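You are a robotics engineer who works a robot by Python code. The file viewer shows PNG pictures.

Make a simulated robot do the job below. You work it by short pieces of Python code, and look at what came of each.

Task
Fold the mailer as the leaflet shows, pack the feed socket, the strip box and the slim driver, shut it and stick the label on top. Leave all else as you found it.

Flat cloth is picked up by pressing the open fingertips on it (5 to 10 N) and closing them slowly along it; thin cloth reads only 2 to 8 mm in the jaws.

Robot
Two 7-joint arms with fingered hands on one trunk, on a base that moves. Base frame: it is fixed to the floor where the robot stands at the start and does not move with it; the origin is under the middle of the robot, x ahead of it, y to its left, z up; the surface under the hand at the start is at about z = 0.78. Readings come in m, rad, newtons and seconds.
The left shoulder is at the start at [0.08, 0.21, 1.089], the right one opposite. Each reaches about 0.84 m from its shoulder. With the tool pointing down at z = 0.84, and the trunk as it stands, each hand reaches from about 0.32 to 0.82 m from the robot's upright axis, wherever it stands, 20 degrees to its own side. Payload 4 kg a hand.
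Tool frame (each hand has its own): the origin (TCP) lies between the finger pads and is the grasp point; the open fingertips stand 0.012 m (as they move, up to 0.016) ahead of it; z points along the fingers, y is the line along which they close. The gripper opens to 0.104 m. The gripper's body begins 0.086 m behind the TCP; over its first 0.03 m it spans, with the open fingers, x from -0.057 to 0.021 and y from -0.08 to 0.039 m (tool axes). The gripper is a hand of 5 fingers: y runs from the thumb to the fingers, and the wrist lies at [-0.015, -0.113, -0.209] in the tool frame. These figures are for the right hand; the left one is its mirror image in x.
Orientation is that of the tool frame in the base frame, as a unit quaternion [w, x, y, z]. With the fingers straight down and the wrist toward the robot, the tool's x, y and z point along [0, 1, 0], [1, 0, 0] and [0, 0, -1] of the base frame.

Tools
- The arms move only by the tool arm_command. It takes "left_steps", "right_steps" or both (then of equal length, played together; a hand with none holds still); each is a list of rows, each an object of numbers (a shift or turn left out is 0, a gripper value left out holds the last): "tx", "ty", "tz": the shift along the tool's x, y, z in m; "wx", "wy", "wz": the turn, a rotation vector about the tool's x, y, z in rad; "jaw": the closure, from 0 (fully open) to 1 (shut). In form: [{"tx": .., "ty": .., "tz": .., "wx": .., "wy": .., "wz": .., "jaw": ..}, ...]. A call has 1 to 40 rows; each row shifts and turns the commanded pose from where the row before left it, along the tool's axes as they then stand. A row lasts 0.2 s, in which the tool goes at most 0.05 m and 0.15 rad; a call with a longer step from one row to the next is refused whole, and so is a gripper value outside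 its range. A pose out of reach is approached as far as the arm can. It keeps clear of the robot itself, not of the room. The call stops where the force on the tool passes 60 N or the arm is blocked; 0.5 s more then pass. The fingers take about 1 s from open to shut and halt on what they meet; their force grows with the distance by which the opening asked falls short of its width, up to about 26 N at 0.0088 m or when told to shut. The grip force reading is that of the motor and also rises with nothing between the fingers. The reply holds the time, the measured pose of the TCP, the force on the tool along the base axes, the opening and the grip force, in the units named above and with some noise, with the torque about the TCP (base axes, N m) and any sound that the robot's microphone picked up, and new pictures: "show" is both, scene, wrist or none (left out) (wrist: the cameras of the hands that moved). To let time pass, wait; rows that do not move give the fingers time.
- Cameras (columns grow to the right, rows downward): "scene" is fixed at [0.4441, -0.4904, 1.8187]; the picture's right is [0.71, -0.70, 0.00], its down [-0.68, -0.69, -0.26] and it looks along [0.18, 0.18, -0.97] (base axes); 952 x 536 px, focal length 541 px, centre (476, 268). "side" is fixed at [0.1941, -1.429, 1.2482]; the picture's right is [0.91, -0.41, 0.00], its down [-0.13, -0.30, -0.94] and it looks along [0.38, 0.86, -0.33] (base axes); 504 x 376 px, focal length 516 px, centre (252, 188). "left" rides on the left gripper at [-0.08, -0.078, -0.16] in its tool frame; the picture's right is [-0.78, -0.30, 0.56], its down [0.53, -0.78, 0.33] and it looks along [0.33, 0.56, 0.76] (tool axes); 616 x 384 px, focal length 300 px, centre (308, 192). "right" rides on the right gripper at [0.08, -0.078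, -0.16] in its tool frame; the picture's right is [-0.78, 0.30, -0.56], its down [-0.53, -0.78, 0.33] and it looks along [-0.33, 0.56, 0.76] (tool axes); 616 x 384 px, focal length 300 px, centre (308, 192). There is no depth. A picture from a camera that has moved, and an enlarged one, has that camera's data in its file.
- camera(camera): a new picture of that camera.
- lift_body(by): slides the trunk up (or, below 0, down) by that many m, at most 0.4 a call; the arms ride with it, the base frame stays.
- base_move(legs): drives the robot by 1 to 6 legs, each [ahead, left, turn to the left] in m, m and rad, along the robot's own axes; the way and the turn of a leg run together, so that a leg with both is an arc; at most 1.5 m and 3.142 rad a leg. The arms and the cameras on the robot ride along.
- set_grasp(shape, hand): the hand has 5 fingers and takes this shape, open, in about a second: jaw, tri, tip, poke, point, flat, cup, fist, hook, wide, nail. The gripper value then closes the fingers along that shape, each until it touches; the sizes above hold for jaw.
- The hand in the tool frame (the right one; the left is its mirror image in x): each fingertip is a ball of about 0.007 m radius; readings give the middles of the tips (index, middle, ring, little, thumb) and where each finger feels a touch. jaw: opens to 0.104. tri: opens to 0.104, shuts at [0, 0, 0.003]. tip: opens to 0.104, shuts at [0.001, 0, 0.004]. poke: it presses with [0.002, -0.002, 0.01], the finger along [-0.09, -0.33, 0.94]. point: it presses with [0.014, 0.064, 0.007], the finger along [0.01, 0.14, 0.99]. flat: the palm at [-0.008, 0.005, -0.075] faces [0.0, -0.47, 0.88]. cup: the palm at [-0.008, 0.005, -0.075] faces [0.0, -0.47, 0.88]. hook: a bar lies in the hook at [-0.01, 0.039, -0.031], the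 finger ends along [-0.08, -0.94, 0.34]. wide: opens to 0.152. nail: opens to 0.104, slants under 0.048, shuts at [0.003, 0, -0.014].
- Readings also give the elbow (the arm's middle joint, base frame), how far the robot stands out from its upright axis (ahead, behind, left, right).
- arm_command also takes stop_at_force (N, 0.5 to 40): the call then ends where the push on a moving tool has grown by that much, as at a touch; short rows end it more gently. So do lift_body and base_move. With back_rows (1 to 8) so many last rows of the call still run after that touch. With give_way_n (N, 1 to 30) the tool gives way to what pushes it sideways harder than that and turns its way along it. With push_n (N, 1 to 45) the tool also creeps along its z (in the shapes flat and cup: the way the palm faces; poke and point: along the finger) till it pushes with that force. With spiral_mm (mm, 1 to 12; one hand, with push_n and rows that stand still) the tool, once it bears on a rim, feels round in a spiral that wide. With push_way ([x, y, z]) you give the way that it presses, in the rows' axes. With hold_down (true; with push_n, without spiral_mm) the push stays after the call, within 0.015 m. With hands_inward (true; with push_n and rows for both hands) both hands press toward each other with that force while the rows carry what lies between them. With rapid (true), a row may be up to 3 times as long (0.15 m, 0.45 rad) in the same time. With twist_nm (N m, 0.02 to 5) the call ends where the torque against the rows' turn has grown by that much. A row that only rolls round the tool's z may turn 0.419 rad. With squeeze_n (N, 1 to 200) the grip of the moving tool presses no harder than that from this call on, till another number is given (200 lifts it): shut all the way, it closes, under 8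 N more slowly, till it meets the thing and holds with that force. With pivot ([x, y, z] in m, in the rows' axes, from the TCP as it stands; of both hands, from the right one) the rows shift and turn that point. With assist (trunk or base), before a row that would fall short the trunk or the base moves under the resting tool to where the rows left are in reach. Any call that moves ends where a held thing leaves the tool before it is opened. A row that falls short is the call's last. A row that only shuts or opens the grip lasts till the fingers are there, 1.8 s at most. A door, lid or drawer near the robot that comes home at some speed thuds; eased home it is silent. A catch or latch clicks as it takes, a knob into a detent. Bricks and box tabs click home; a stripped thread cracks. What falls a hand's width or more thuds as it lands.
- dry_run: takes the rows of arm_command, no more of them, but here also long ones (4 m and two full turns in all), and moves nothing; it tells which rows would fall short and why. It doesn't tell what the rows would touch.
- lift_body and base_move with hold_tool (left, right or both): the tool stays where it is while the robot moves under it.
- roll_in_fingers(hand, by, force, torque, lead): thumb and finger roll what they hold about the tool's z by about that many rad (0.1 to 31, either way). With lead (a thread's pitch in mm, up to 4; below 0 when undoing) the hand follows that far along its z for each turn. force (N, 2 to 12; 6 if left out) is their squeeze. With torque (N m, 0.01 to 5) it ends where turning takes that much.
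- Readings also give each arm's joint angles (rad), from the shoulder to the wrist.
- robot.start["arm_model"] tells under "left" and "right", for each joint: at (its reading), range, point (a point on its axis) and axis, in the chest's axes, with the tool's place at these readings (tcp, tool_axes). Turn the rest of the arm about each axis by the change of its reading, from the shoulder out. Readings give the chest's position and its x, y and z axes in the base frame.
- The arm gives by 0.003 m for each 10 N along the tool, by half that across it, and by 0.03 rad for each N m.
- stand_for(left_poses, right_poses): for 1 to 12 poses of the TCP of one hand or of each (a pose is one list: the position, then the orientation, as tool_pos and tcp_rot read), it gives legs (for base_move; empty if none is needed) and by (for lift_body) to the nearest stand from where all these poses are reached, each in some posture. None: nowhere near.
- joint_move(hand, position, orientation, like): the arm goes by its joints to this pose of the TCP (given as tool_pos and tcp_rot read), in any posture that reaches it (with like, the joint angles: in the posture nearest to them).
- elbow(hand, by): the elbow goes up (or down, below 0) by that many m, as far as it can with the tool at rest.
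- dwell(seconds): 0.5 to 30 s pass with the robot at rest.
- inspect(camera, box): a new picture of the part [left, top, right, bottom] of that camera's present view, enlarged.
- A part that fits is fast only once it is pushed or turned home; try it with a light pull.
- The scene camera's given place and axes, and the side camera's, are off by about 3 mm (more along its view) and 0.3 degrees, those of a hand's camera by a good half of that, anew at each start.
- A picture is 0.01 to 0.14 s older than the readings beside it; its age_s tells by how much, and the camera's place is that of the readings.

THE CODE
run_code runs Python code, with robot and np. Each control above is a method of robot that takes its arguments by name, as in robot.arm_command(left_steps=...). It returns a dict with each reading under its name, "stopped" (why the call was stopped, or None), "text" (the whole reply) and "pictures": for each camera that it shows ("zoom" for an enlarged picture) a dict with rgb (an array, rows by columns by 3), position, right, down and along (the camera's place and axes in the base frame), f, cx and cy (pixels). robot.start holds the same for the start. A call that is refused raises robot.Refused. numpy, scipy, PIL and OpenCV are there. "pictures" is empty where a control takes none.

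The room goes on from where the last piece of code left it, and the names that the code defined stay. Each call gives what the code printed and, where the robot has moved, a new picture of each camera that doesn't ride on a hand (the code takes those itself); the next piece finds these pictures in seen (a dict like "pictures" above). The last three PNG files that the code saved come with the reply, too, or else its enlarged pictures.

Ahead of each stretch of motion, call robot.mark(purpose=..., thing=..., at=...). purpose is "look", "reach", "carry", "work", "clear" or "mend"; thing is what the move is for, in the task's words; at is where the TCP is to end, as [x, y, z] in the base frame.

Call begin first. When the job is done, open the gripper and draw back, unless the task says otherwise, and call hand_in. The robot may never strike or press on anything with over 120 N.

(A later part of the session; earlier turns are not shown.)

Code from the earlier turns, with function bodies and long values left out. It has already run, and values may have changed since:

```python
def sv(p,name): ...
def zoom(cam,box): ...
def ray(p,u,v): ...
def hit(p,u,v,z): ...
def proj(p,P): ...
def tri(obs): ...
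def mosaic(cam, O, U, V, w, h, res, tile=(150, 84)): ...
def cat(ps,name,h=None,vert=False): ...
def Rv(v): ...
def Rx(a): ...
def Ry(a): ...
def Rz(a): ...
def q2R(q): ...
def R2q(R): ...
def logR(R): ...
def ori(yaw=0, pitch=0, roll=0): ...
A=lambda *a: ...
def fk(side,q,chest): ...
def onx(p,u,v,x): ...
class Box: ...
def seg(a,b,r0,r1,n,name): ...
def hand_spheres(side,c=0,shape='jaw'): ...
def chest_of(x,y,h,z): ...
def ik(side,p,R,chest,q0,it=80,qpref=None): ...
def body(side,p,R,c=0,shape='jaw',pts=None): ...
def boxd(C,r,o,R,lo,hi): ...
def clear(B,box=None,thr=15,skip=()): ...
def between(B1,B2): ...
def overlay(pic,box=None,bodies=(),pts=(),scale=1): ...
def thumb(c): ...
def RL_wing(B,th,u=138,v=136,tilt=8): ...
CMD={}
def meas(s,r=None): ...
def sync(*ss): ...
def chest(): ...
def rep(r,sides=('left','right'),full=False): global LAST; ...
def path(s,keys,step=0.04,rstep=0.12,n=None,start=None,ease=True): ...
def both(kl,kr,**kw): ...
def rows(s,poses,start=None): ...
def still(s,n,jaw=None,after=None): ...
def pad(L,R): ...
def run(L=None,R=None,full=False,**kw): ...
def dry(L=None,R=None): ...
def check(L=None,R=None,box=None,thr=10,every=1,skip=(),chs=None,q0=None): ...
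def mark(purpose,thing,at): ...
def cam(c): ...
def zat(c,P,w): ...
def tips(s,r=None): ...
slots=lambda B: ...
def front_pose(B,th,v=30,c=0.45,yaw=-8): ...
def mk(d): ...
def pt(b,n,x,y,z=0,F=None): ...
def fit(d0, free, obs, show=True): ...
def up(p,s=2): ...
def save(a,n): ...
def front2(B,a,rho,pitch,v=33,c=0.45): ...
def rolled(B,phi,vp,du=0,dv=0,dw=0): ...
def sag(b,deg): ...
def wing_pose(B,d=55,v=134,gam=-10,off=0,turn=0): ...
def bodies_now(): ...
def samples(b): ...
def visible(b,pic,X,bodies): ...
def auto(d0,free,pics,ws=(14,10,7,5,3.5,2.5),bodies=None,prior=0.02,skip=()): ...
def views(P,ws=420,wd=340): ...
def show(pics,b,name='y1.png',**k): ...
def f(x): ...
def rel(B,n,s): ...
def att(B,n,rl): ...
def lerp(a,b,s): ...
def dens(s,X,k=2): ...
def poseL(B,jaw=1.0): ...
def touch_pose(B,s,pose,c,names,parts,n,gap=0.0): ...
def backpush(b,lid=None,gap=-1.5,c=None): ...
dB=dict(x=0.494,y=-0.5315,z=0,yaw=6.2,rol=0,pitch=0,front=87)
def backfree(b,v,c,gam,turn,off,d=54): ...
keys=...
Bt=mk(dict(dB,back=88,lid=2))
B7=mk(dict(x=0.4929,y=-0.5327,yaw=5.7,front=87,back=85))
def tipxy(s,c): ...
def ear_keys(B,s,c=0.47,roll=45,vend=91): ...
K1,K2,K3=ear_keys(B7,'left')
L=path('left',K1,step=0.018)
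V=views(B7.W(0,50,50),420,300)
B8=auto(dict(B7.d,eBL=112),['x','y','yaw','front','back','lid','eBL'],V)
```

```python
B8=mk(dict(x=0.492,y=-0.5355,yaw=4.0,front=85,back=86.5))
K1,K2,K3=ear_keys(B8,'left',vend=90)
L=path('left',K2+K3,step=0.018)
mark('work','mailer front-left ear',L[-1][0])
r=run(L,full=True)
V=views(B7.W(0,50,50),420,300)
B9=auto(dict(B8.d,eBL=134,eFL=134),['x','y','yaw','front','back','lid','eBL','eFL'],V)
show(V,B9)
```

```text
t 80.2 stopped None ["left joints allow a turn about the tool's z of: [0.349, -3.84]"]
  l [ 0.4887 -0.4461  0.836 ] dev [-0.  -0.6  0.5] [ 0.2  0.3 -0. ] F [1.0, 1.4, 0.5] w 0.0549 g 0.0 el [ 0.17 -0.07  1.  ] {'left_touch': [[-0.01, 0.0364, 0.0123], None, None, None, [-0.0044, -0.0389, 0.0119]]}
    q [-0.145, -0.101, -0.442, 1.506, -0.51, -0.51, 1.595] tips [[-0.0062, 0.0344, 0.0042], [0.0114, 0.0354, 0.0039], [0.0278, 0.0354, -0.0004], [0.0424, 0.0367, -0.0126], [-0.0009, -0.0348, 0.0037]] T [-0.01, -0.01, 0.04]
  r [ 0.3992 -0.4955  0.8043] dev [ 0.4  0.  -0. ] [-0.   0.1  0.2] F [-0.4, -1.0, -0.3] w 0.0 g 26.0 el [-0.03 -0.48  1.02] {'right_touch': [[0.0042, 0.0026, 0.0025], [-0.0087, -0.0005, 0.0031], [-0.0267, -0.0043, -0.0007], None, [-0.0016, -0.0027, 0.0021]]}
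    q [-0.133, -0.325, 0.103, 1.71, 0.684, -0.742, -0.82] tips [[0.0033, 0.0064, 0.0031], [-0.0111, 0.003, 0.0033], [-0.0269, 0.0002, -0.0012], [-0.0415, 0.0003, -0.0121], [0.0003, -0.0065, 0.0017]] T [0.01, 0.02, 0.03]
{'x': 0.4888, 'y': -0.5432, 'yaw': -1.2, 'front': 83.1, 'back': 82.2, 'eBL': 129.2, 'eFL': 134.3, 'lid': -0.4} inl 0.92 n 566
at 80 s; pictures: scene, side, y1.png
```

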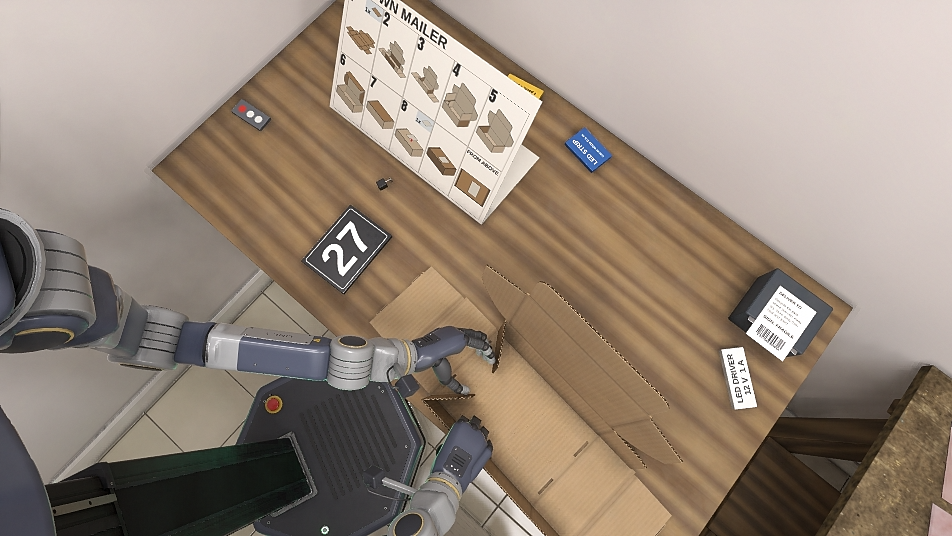

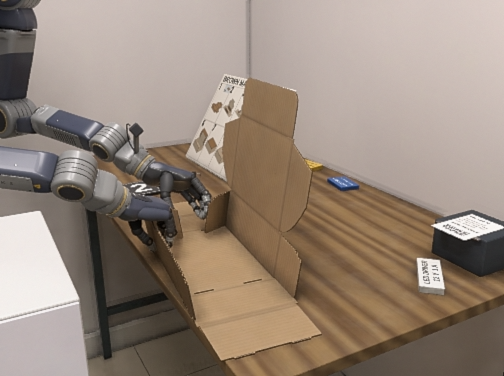

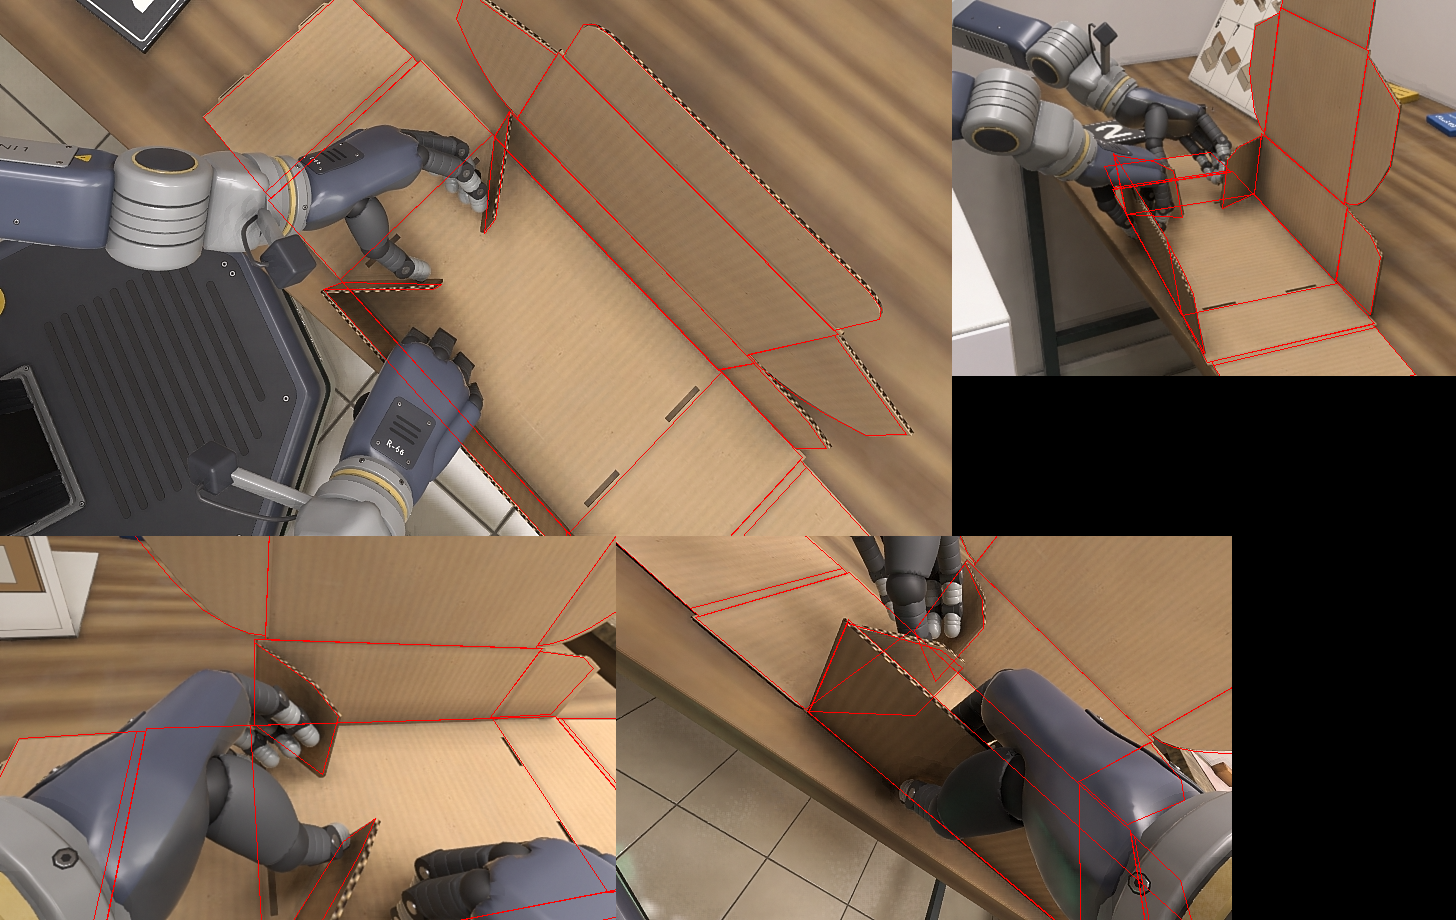

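```python
p,Q=CMD['left']; l=B9.L(p); print(l)
L1=path('left',[(B9.W(l[0]+2.5,l[1]-8,l[2]),Q)],step=0.005)
mark('work','mailer left ears',L1[-1][0]); r=run(L1)
V=views(B7.W(0,50,50),420,300)
B9=auto(B9.d,['x','y','yaw','front','back','lid','eBL','eFL'],V,ws=(7,5,3.5,2.5))
L=path('left',[(B9.W(0,130,54),Q),(B9.W(0,172,54),B9.R@ori(0,0,-36))],step=0.02)
mark('clear','mailer left ears',L[-1][0]); r=run(L)
V=views(B7.W(0,50,50),420,300)
B10=auto(dict(B9.d,eBL=94,eFL=94,back=85,yaw=0),['x','y','yaw','front','back','lid','eBL','eFL'],V)
show(V,B10)
```

```text
[-2.13123747 97.66682062 53.        ]
t 81.1 stopped None ["left joints allow a turn about the tool's z of: [0.349, -3.665]"]
  l [ 0.4897 -0.4536  0.8351] dev [-1.3 -0.  -0.4] [ 0.2  0.3 -0. ] F [0.1, 0.3, 0.6] w 0.0546 g 0.0 el [ 0.18 -0.07  1.  ] {'left_touch': [[-0.0102, 0.0363, 0.0123], None, None, None, [-0.0039, -0.0396, 0.0117]]}
  r [ 0.3992 -0.4956  0.8042] dev [ 0.4 -0.1 -0.1] [0.1 0.1 0. ] F [-0.9, -1.1, -1.3] w 0.0 g 25.7 el [-0.03 -0.48  1.02] {'right_touch': [[0.0053, 0.0015, 0.0031], [-0.0083, -0.0016, 0.0032], [-0.025, -0.0053, -0.0016], None, [-0.0009, -0.0023, 0.0019]]}
{'x': 0.4893, 'y': -0.5446, 'yaw': -2.2, 'front': 81.9, 'back': 81.5, 'eBL': 132.6, 'eFL': 137.9, 'lid': -0.8} inl 0.92 n 566
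t 82.7 stopped None ["left joints allow a turn about the tool's z of: [0.175, -3.665]"]
  l [ 0.4942 -0.3733  0.8383] dev [-1.7 -0.6  1.8] [ 0.1  0.2 -0.2] F [-0.6, -0.3, -0.2] w 0.056 g 0.1 el [ 0.14 -0.06  1.01] {}
  r [ 0.3996 -0.4956  0.8047] dev [ 0.8 -0.1  0.4] [-0.   0.1  0. ] F [0.2, -0.5, 0.0] w 0.0 g 25.9 el [-0.03 -0.48  1.02] {'right_touch': [[0.0082, 0.0037, 0.0034], [-0.0095, -0.0021, 0.0034], [-0.0242, -0.0062, -0.0001], None, [-0.0005, -0.0019, 0.002]]}
{'x': 0.4886, 'y': -0.5426, 'yaw': -1.8, 'front': 82.2, 'back': 76.2, 'eBL': 90.3, 'eFL': 95.4, 'lid': 10.4} inl 0.92 n 518
at 83 s; pictures: scene, side, y1.png
```

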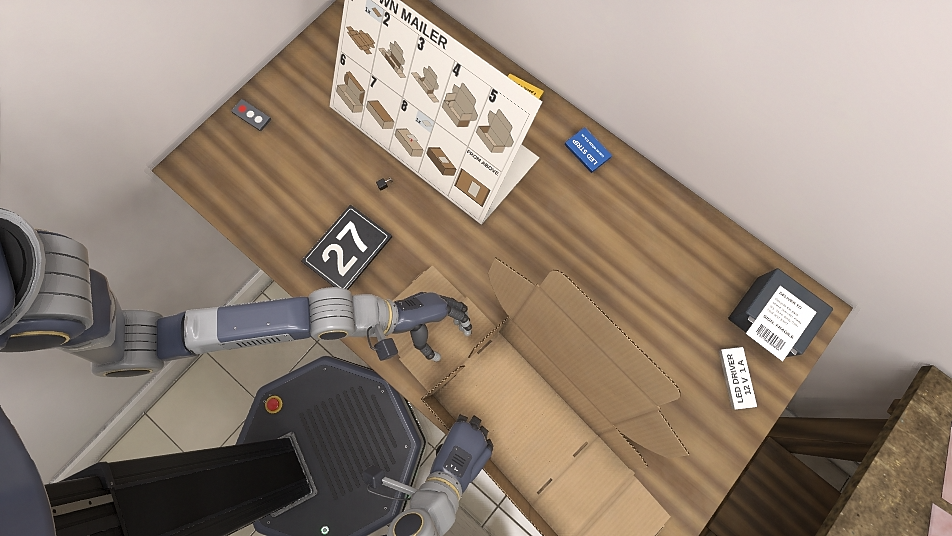

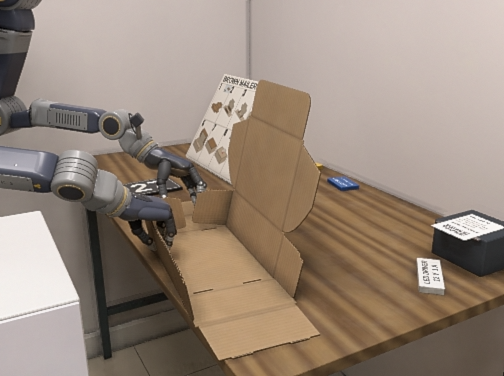

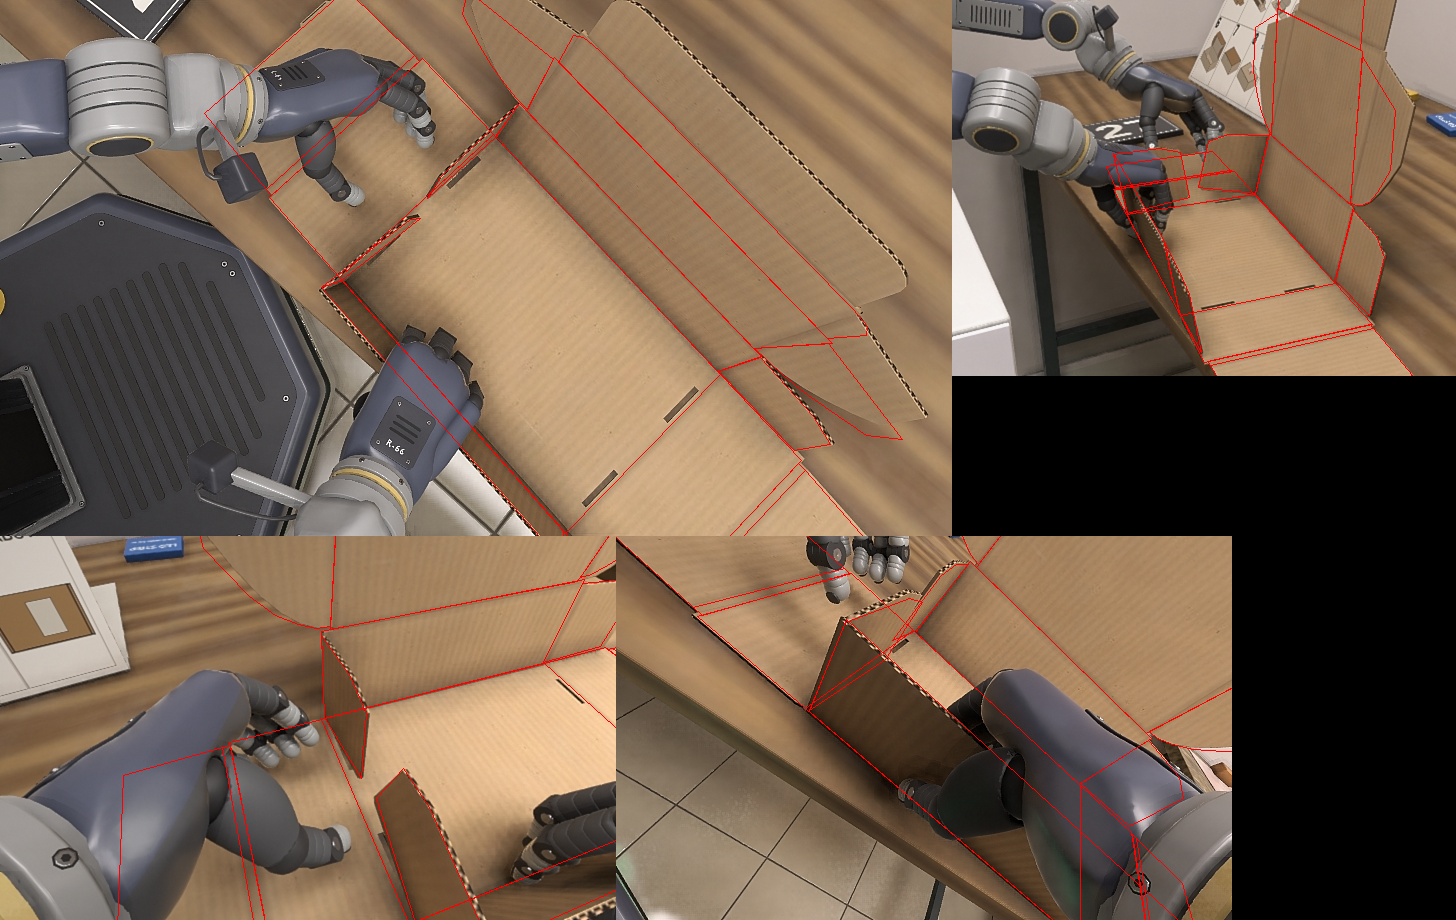

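```python
V=views(B7.W(50,0,120),520,340)
B10=auto(dict(B10.d,back=78,lid=-1),['x','y','yaw','pitch','front','back','lid','eBL','eFL'],V)
r=rep(robot.dwell(seconds=2))
V=views(B7.W(50,0,120),520,340)
B10=auto(B10.d,['x','y','yaw','pitch','front','back','lid','eBL','eFL'],V)
show(V,B10)
```

```text
{'x': 0.489, 'y': -0.5425, 'yaw': -1.7, 'front': 81.2, 'back': 78.1, 'eBL': 91.6, 'eFL': 95.5, 'lid': -0.3, 'pitch': 0.3} inl 0.92 n 628
t 84.7 stopped None 
  l [ 0.4944 -0.3734  0.8383] dev [-1.5 -0.7  1.8] [ 0.1  0.1 -0.1] F [0.7, -0.1, 0.9] w 0.056 g 0.0 el [ 0.14 -0.06  1.01] {'left_mean force': [-0.04, 0.01, 0.01]}
  r [ 0.3996 -0.4957  0.8047] dev [ 0.8 -0.2  0.4] [-0.   0.1  0.1] F [0.0, 0.0, -0.4] w 0.0 g 25.9 el [-0.03 -0.48  1.02] {'right_mean force': [0.03, -0.02, -0.23], 'right_touch': [[0.0075, 0.003, 0.003], [-0.0092, -0.0021, 0.003], [-0.0249, -0.0047, -0.0011], None, [-0.0002, -0.0025, 0.0033]]}
{'x': 0.4895, 'y': -0.5431, 'yaw': -1.4, 'front': 81.3, 'back': 78.1, 'eBL': 91.4, 'eFL': 95.2, 'lid': -0.4, 'pitch': 0.2} inl 0.92 n 628
at 85 s; pictures: scene, side, y1.png
```

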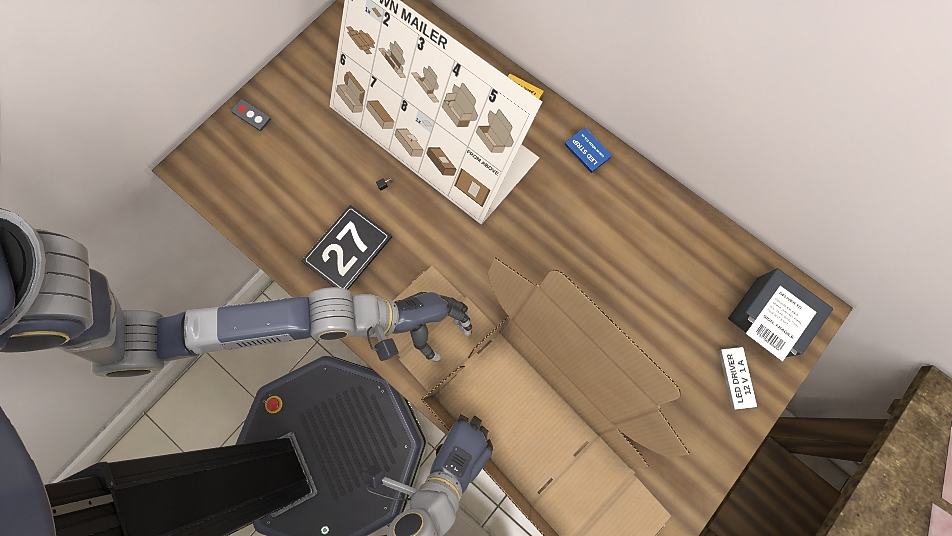

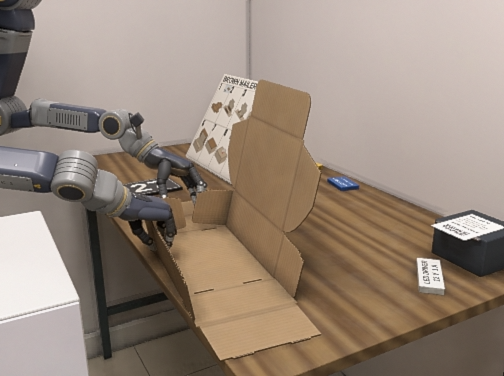

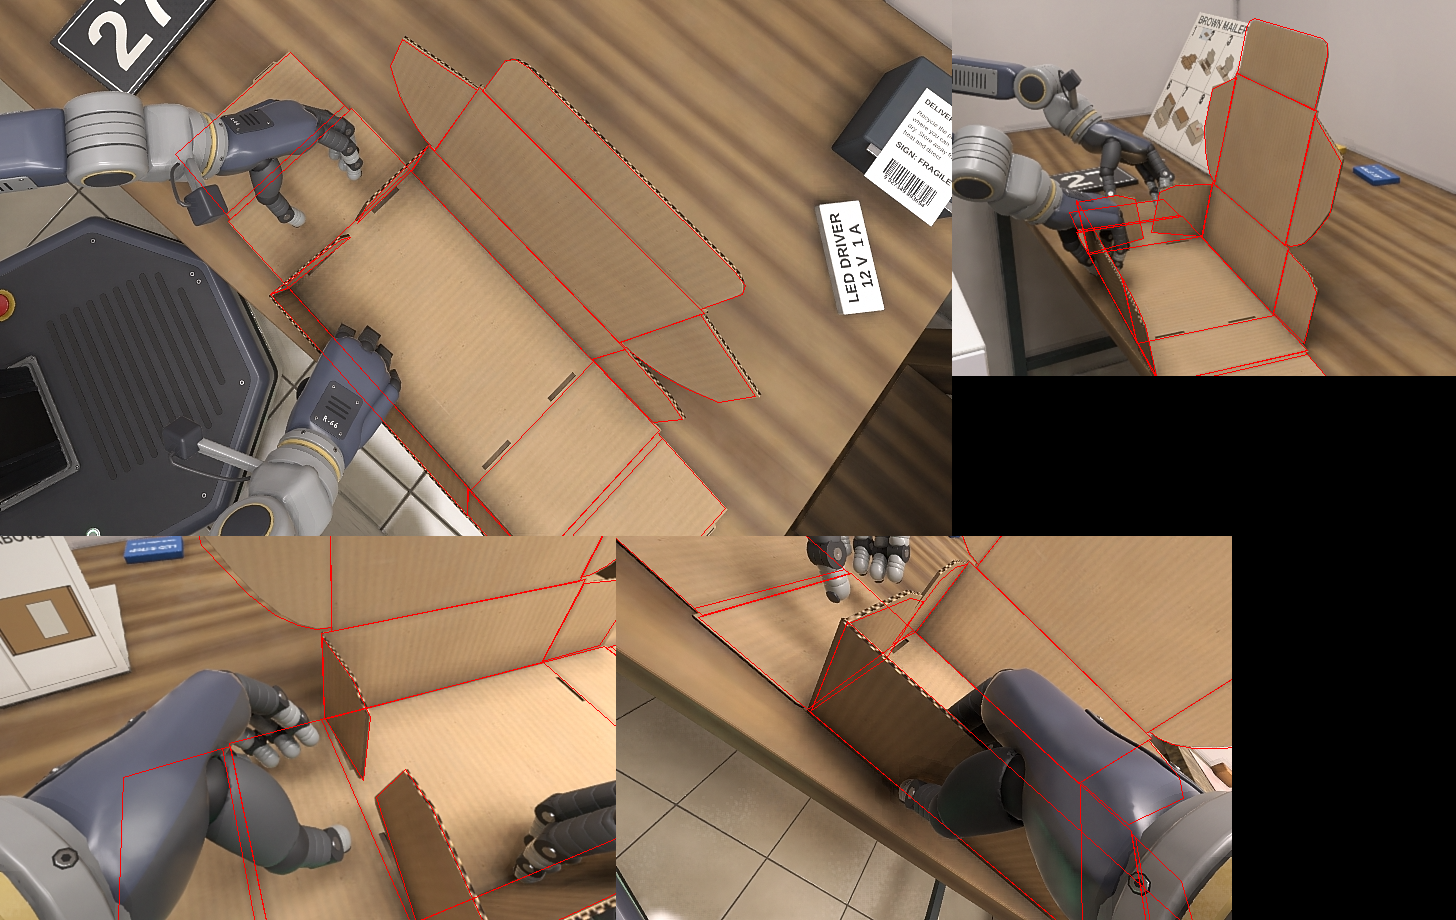

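```python
B10=mk(dict(x=0.4893,y=-0.5428,yaw=-1.5,front=81.3,back=78.1,eBL=91.5,eFL=95.3))
QL=B10.R@ori(-5,0,-4); pLh=B10.W(0,180,17)
L=path('left',[(pLh,QL,0.2)],step=0.015,rstep=0.1)
check(L,None,B10,thr=12,skip=('base','front'))
Bq=B10.w(front=86)
K1,K2,K3=ear_keys(Bq,'right',roll=22,vend=84)
pR,QR=CMD['right']; l=B10.L(pR); print(l)
Kout=[(pR+A(0,0,0.004),QR,0.6),(B10.W(l[0]-6,l[1]-5,75),QR,0.55),(B10.W(-85,0,118),B10.R@ori(3,8,8),0.5),(B10.W(10,-150,125),B10.R@ori(0,0,18),0.47),(B10.W(62,-222,100),K1[0][1],0.47)]
R=path('right',Kout+K1[:2],step=0.03)
check(L[-1:],R,Bq,thr=14,skip=('base',)); dry(None,R)
check(L[-1:],K1+K2+K3,None,thr=14)
for e in(128,136,144): check(L[-1:],K3[-1:],Bq.w(eBR=e,eFR=e),thr=12,skip=('base','front','sL','table'))
```

```text
n 7 hands (72, 'cam', 'palm', 6) q {'l': [-0.32, 0.01, -0.28, 1.52, -0.46, -1.06, 0.95], 'r': [-0.13, -0.32, 0.1, 1.71, 0.68, -0.74, -0.82]}
{'l fing-table': '8@6[5-6]', 'l thumb-sL': '7@6[5-6]', 'l fing-sL': '5@6[5-6]', 'l thumb-table': '9@6[6-6]'}
[-91.68436688  44.87871024  21.83488963]
n 20 hands (42, 'cam', 'fing', 4) q {'l': [-0.29, 0.01, -0.3, 1.52, -0.46, -1.06, 0.95], 'r': [0.35, 0.84, 0.37, 0.48, 0.49, -1.16, -0.94]}
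{'l thumb-table': '9@0[0-19]', 'l fing-table': '8@0[0-19]', 'l thumb-sL': '7@0[0-19]', 'l fing-sL': '5@0[0-19]', 'r thumb-front': '7@0[0-0]', 'r fing-front': '3@0[0-2]', 'r palm-front': '4@0[0-2]', 'r fing-eBR': '6@19[17-19]'}
DRY every row is in reach
right fingertips at the last pose, as now bent (base frame): [[0.569, -0.744, 0.832], [0.565, -0.76, 0.825], [0.562, -0.776, 0.822], [0.563, -0.794, 0.828], [0.556, -0.749, 0.831]]
n 20 hands (140, 'cam', 'cam', 19) q {'l': [-0.29, 0.01, -0.3, 1.52, -0.46, -1.06, 0.95], 'r': [-0.04, 0.29, 0.48, 1.31, 0.55, -1.27, -0.64]}
{'l thumb-table': '9@0[0-19]', 'l fing-table': '8@0[0-19]'}
n 1 hands (140, 'cam', 'cam', 0) q {'l': [-0.29, 0.01, -0.3, 1.52, -0.46, -1.06, 0.95], 'r': [0.04, 0.28, 0.37, 1.31, 0.58, -1.25, -0.61]}
{'r fing-eBR': '-9@0[0-0]', 'r thumb-eFR': '-10@0[0-0]'}
n 1 hands (140, 'cam', 'cam', 0) q {'l': [-0.29, 0.01, -0.3, 1.52, -0.46, -1.06, 0.95], 'r': [0.04, 0.28, 0.37, 1.31, 0.58, -1.25, -0.61]}
{'r fing-eBR': '-3@0[0-0]', 'r thumb-eFR': '-3@0[0-0]'}
n 1 hands (140, 'cam', 'cam', 0) q {'l': [-0.29, 0.01, -0.3, 1.52, -0.46, -1.06, 0.95], 'r': [0.04, 0.28, 0.37, 1.31, 0.58, -1.25, -0.61]}
{'r fing-eBR': '8@0[0-0]', 'r thumb-eFR': '8@0[0-0]'}
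at 85 s; pictures: scene, side
```

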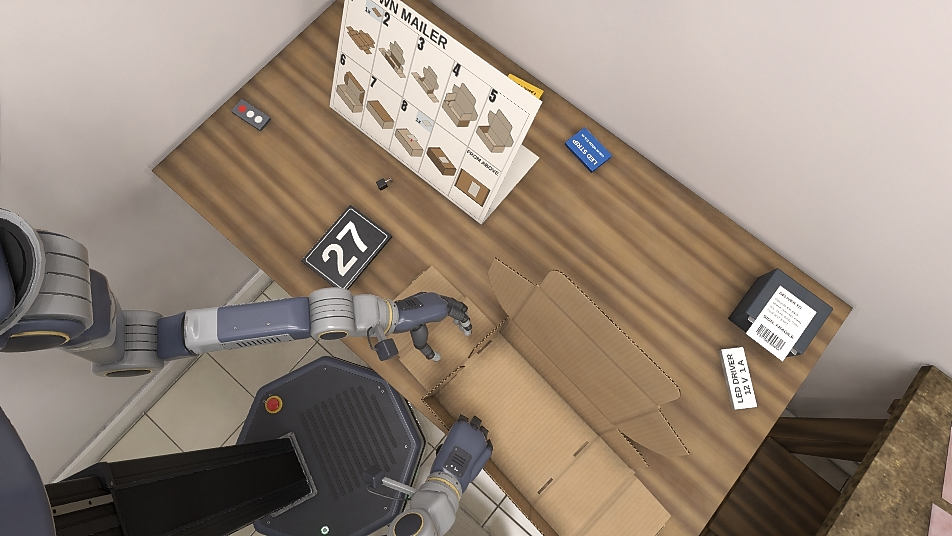

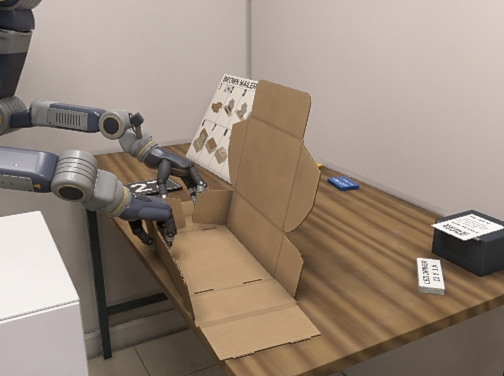

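```python
mark('work','mailer side panel (hold down)',pLh-A(0,0,0.006))
run(L); r=run(L=still('left',5),push_n=18,hold_down=True)
mark('clear','mailer front wall',B10.W(-88,20,118))
run(R=still('right',1,jaw=0.55))
Kout=[(B10.W(l[0]+1,l[1]-3,75),QR,0.55),(B10.W(-82,10,118),B10.R@ori(3,8,8),0.5),(B10.W(10,-150,125),B10.R@ori(0,0,18),0.47),(B10.W(62,-224,100),K1[0][1],0.47)]
R=path('right',Kout+K1[:1],step=0.035)
mark('reach','mailer back-right ear',R[-1][0]); run(R=R)
V=views(B7.W(30,-50,80),520,340)
B11=auto(dict(B10.d,front=85),['x','y','yaw','front','back','lid','eBL','eFL'],V)
show(V,B11)
```

```text
t 86.6 stopped None ["left joints allow a turn about the tool's z of: [3.84, -2.443]"]
  l [ 0.4933 -0.3643  0.8011] dev [-0.7 -1.4  1.6] [-0.1 -0.1 -0.3] F [-0.8, 0.2, 0.3] w 0.0854 g 0.0 el [ 0.2  -0.08  1.  ] {}
  r [ 0.3994 -0.496   0.805 ] dev [ 0.6 -0.5  0.7] [0.1 0.1 0. ] F [0.0, -1.4, -0.4] w 0.0 g 26.0 el [-0.03 -0.48  1.02] {'right_touch': [[0.0069, 0.0028, 0.0026], [-0.0101, -0.0021, 0.0028], [-0.0258, -0.0069, 0.0001], None, [-0.0011, -0.0017, 0.0038]]}
t 88.1 stopped None ["left joints allow a turn about the tool's z of: [3.665, -2.443]"]
  l [ 0.4953 -0.365   0.7936] dev [ 1.3 -2.1 -5.9] [-0.1 -1.5  0.1] F [-3.4, 4.1, 17.7] w 0.0819 g 0.1 el [ 0.2  -0.09  1.  ] {'left_mean force': [-1.53, 1.87, 12.01], 'left_touch': [None, [0.0165, 0.047, 0.0111], None, None, [0.0049, -0.0547, 0.0108]]}
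  r [ 0.3994 -0.4944  0.804 ] dev [ 0.6  1.1 -0.3] [ 0.  -0.   0.1] F [1.6, -1.1, -1.8] w 0.0 g 25.9 el [-0.03 -0.48  1.02] {'right_mean force': [1.33, -0.63, -1.44], 'right_touch': [[0.0075, 0.0031, 0.0029], [-0.0089, -0.0029, 0.0043], [-0.0265, -0.005, -0.0003], None, [-0.001, -0.0022, 0.0025]]}
t 90.5 stopped None ["right joints allow a turn about the tool's z of: [0.873, -2.793]"]
  l [ 0.4932 -0.3651  0.7949] dev [-0.8 -2.2 -4.6] [-0.1 -1.5  0.1] F [-5.8, 3.2, 17.6] w 0.0833 g 0.0 el [ 0.2  -0.08  1.  ] {'left_mean force': [-4.53, 3.79, 18.41], 'left_touch': [None, [0.015, 0.0513, 0.0124], None, None, [0.0059, -0.0538, 0.0093]]}
  r [ 0.4006 -0.4965  0.8029] dev [ 1.8 -1.  -1.4] [-0.1 -0.1  0.1] F [-0.3, -0.6, 0.2] w 0.0471 g 0.1 el [-0.03 -0.48  1.02] {'right_mean force': [0.49, -0.36, -0.35]}
t 94.0 stopped None ["right joints allow a turn about the tool's z of: [1.745, 0.0]"]
  l [ 0.4963 -0.3661  0.7935] dev [ 2.3 -3.2 -6. ] [ 0.1 -0.9  0.1] F [0.7, 1.2, 16.3] w 0.0819 g 0.8 el [ 0.2  -0.08  1.  ] {'left_touch': [None, [0.0159, 0.0491, 0.01], None, None, [0.0065, -0.0545, 0.0093]]}
  r [ 0.569  -0.7759  0.8413] dev [ 1.4 -1.9  0.6] [-0.4  0.2  0.1] F [-0.2, -0.1, -0.2] w 0.0543 g 0.0 el [ 0.26 -0.65  1.11] {}
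{'x': 0.4895, 'y': -0.5435, 'yaw': -1.4, 'front': 76.4, 'back': 78.0, 'eBL': 91.5, 'eFL': 95.4, 'lid': -0.4} inl 0.89 n 543
at 94 s; pictures: scene, side, y1.png
```

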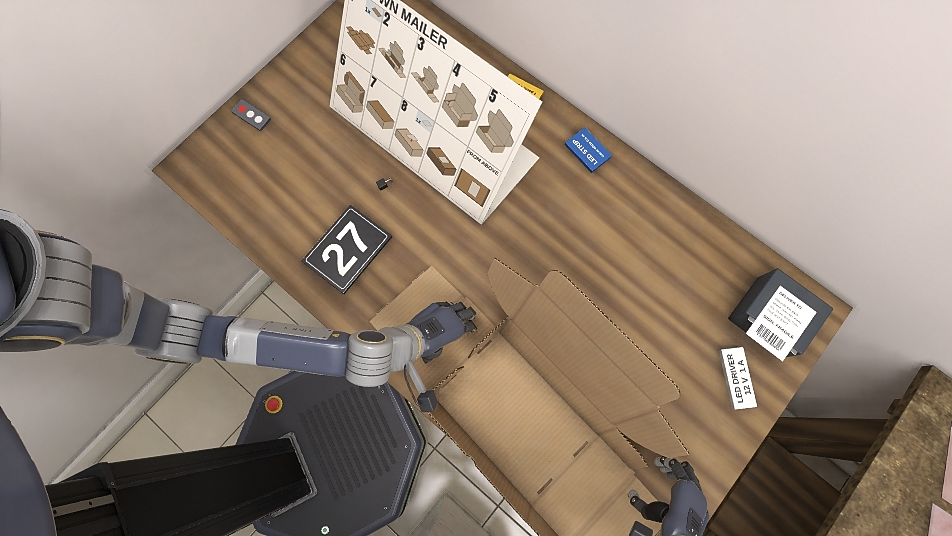

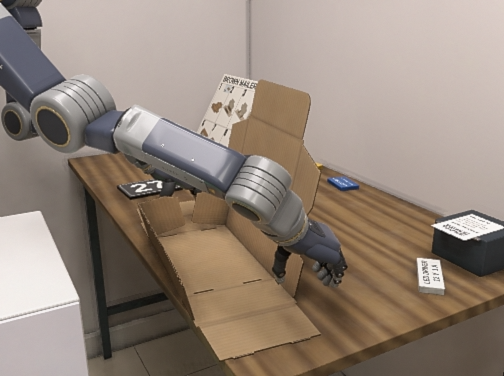

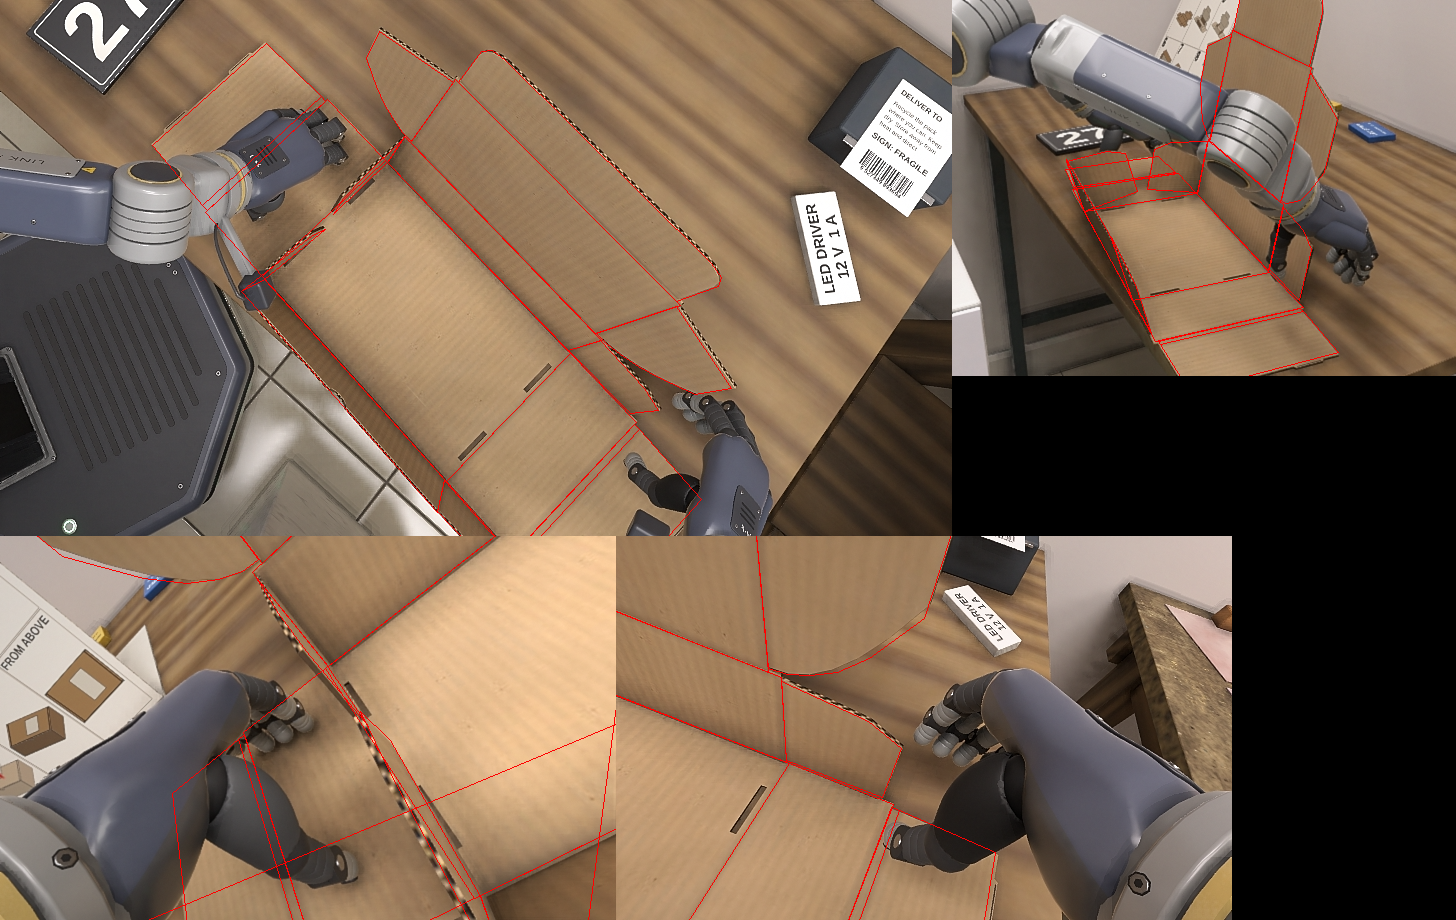

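```python
B11=mk(dict(x=0.4895,y=-0.5435,yaw=-1.4,front=76.4,back=78,eBL=91.5,eFL=95.4))
K1a,_,_=ear_keys(B11,'right',roll=22); K1b,_,_=ear_keys(B11.w(back=83),'right',roll=22)
R=path('right',K1a[1:3]+K1b[3:],step=0.018)
mark('work','mailer back-right ear',R[-1][0]); run(R=R)
V=views(B7.W(0,-70,60),460,300)
B12=auto(dict(B11.d,back=82,eBR=112),['x','y','yaw','front','back','lid','eBL','eFL','eBR'],V)
show(V,B12)
```

```text
t 96.7 stopped None ["right joints allow a turn about the tool's z of: [2.793, -1.222]"]
  l [ 0.4961 -0.366   0.7933] dev [ 2.1 -3.1 -6.2] [-0.1 -0.9  0.1] F [0.8, 3.3, 19.1] w 0.0807 g 0.8 el [ 0.2  -0.08  1.  ] {'left_touch': [None, [0.0155, 0.0502, 0.0105], None, None, [0.0061, -0.0546, 0.009]]}
  r [ 0.4899 -0.6654  0.8415] dev [ 0.7  0.7 -1. ] [-0.6  0.   0. ] F [-0.3, -0.9, 0.6] w 0.0545 g 0.1 el [ 0.17 -0.53  1.01] {'right_touch': [[0.0097, 0.041, 0.0053], None, None, None, None]}
{'x': 0.4901, 'y': -0.545, 'yaw': -1.3, 'front': 76.1, 'back': 86.6, 'eBL': 90.3, 'eFL': 94.2, 'eBR': 116.3, 'lid': -2.0} inl 0.93 n 466
at 97 s; pictures: scene, side, y1.png
```

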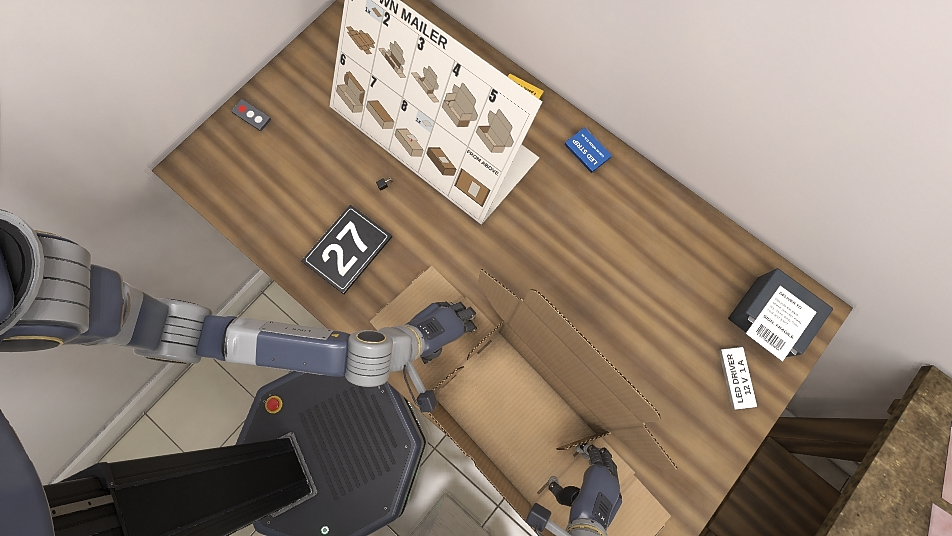

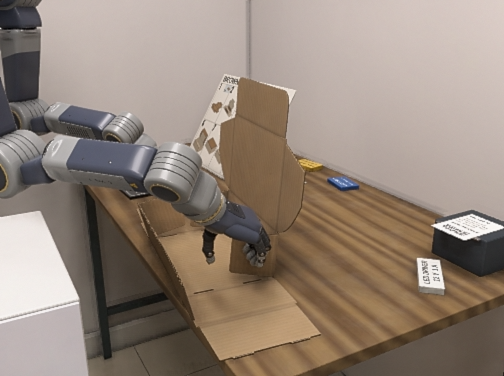

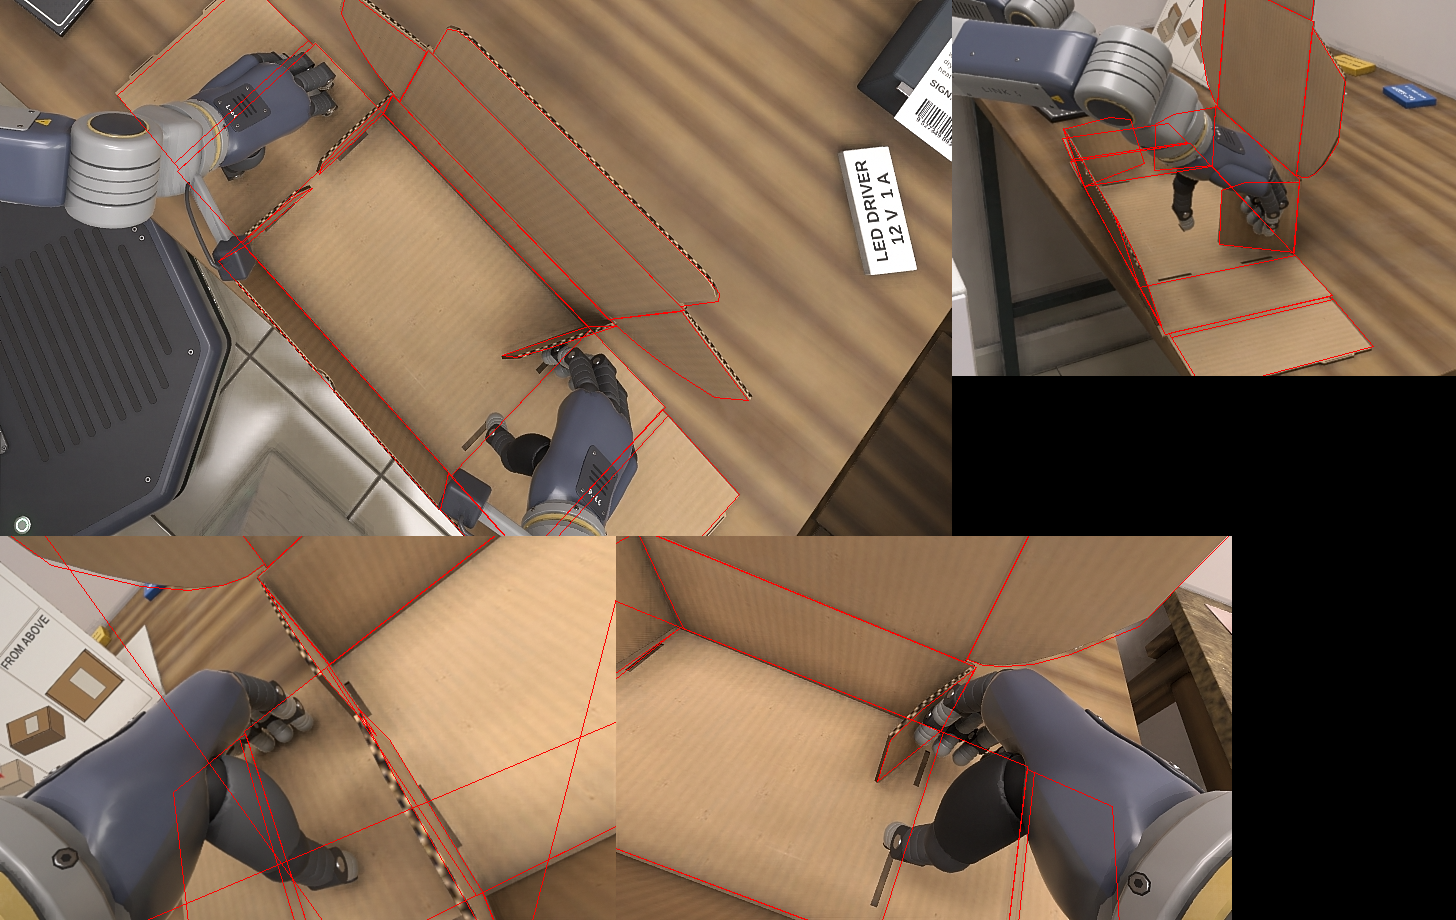

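```python
B12=mk(dict(B12.d,lid=0))
_,K2a,_=ear_keys(B12,'right',roll=22); _,K2b,_=ear_keys(B12.w(front=81),'right',roll=22)
Qe=B12.R@ori(-3,0,22)
K3=[(B12.W(1,-v,54),Qe,c) for v,c in((165,0.47),(140,0.47),(115,0.46),(87,0.42))]
for e in(132,138,144): check(None,K3[-1:],B12.w(eBR=e,eFR=e,front=82,back=83),thr=12,skip=('base','front','sL','table'))
R=path('right',K2a[:5]+K2b[5:]+K3,step=0.018); check(None,R[:12],B12.w(eBR=75),thr=10,skip=('base','sL','table'))
mark('work','mailer front-right ear',R[-1][0]); run(R=R)
V=views(B7.W(0,-70,60),460,300)
B13=auto(dict(B12.d,back=83,front=82,eBR=136,eFR=136),['x','y','yaw','front','back','lid','eBL','eFL','eBR','eFR'],V)
show(V,B13)
```

```text
n 1 hands (145, 'cam', 'cam', 0) q {'l': [-0.32, 0.02, -0.28, 1.51, -0.45, -1.06, 0.94], 'r': [0.09, 0.29, 0.33, 1.29, 0.59, -1.26, -0.62]}
{'r fing-eBR': '-8@0[0-0]', 'r thumb-eFR': '-7@0[0-0]'}
n 1 hands (145, 'cam', 'cam', 0) q {'l': [-0.32, 0.02, -0.28, 1.51, -0.45, -1.06, 0.94], 'r': [0.09, 0.29, 0.33, 1.29, 0.59, -1.26, -0.62]}
{'r fing-eBR': '-1@0[0-0]', 'r thumb-eFR': '1@0[0-0]'}
n 1 hands (145, 'cam', 'cam', 0) q {'l': [-0.32, 0.02, -0.28, 1.51, -0.45, -1.06, 0.94], 'r': [0.09, 0.29, 0.33, 1.29, 0.59, -1.26, -0.62]}
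{'r fing-eBR': '7@0[0-0]', 'r thumb-eFR': '8@0[0-0]'}
n 12 hands (184, 'cam', 'upper', 1) q {'l': [-0.32, 0.02, -0.28, 1.51, -0.45, -1.06, 0.94], 'r': [0.45, 0.42, 0.38, 1.13, 0.58, -1.51, -0.99]}
{'r fing-eBR': '-9@1[0-3]', 'r thumb-eFR': '-5@11[8-11]'}
t 101.8 stopped None ["right joints allow a turn about the tool's z of: [2.793, -1.396]"]
  l [ 0.4962 -0.3661  0.7933] dev [ 2.2 -3.2 -6.2] [ 0.1 -0.9  0.1] F [0.4, 1.3, 18.9] w 0.0807 g 0.2 el [ 0.2  -0.08  1.  ] {'left_touch': [None, [0.0155, 0.0503, 0.0098], None, None, [0.0059, -0.0548, 0.0088]]}
  r [ 0.4904 -0.6317  0.8368] dev [1.3 0.3 0.3] [-0.5 -0.2 -0.2] F [-0.7, -1.8, 0.7] w 0.0606 g 0.0 el [ 0.14 -0.52  1.  ] {'right_touch': [[0.0106, 0.0443, 0.005], None, None, None, [0.0035, -0.0429, 0.011]]}
{'x': 0.4898, 'y': -0.5447, 'yaw': -1.4, 'front': 80.5, 'back': 76.5, 'eBL': 90.4, 'eFL': 94.6, 'eBR': 140.1, 'lid': 10.6, 'eFR': 135.6} inl 0.91 n 452
at 102 s; pictures: scene, side, y1.png
```

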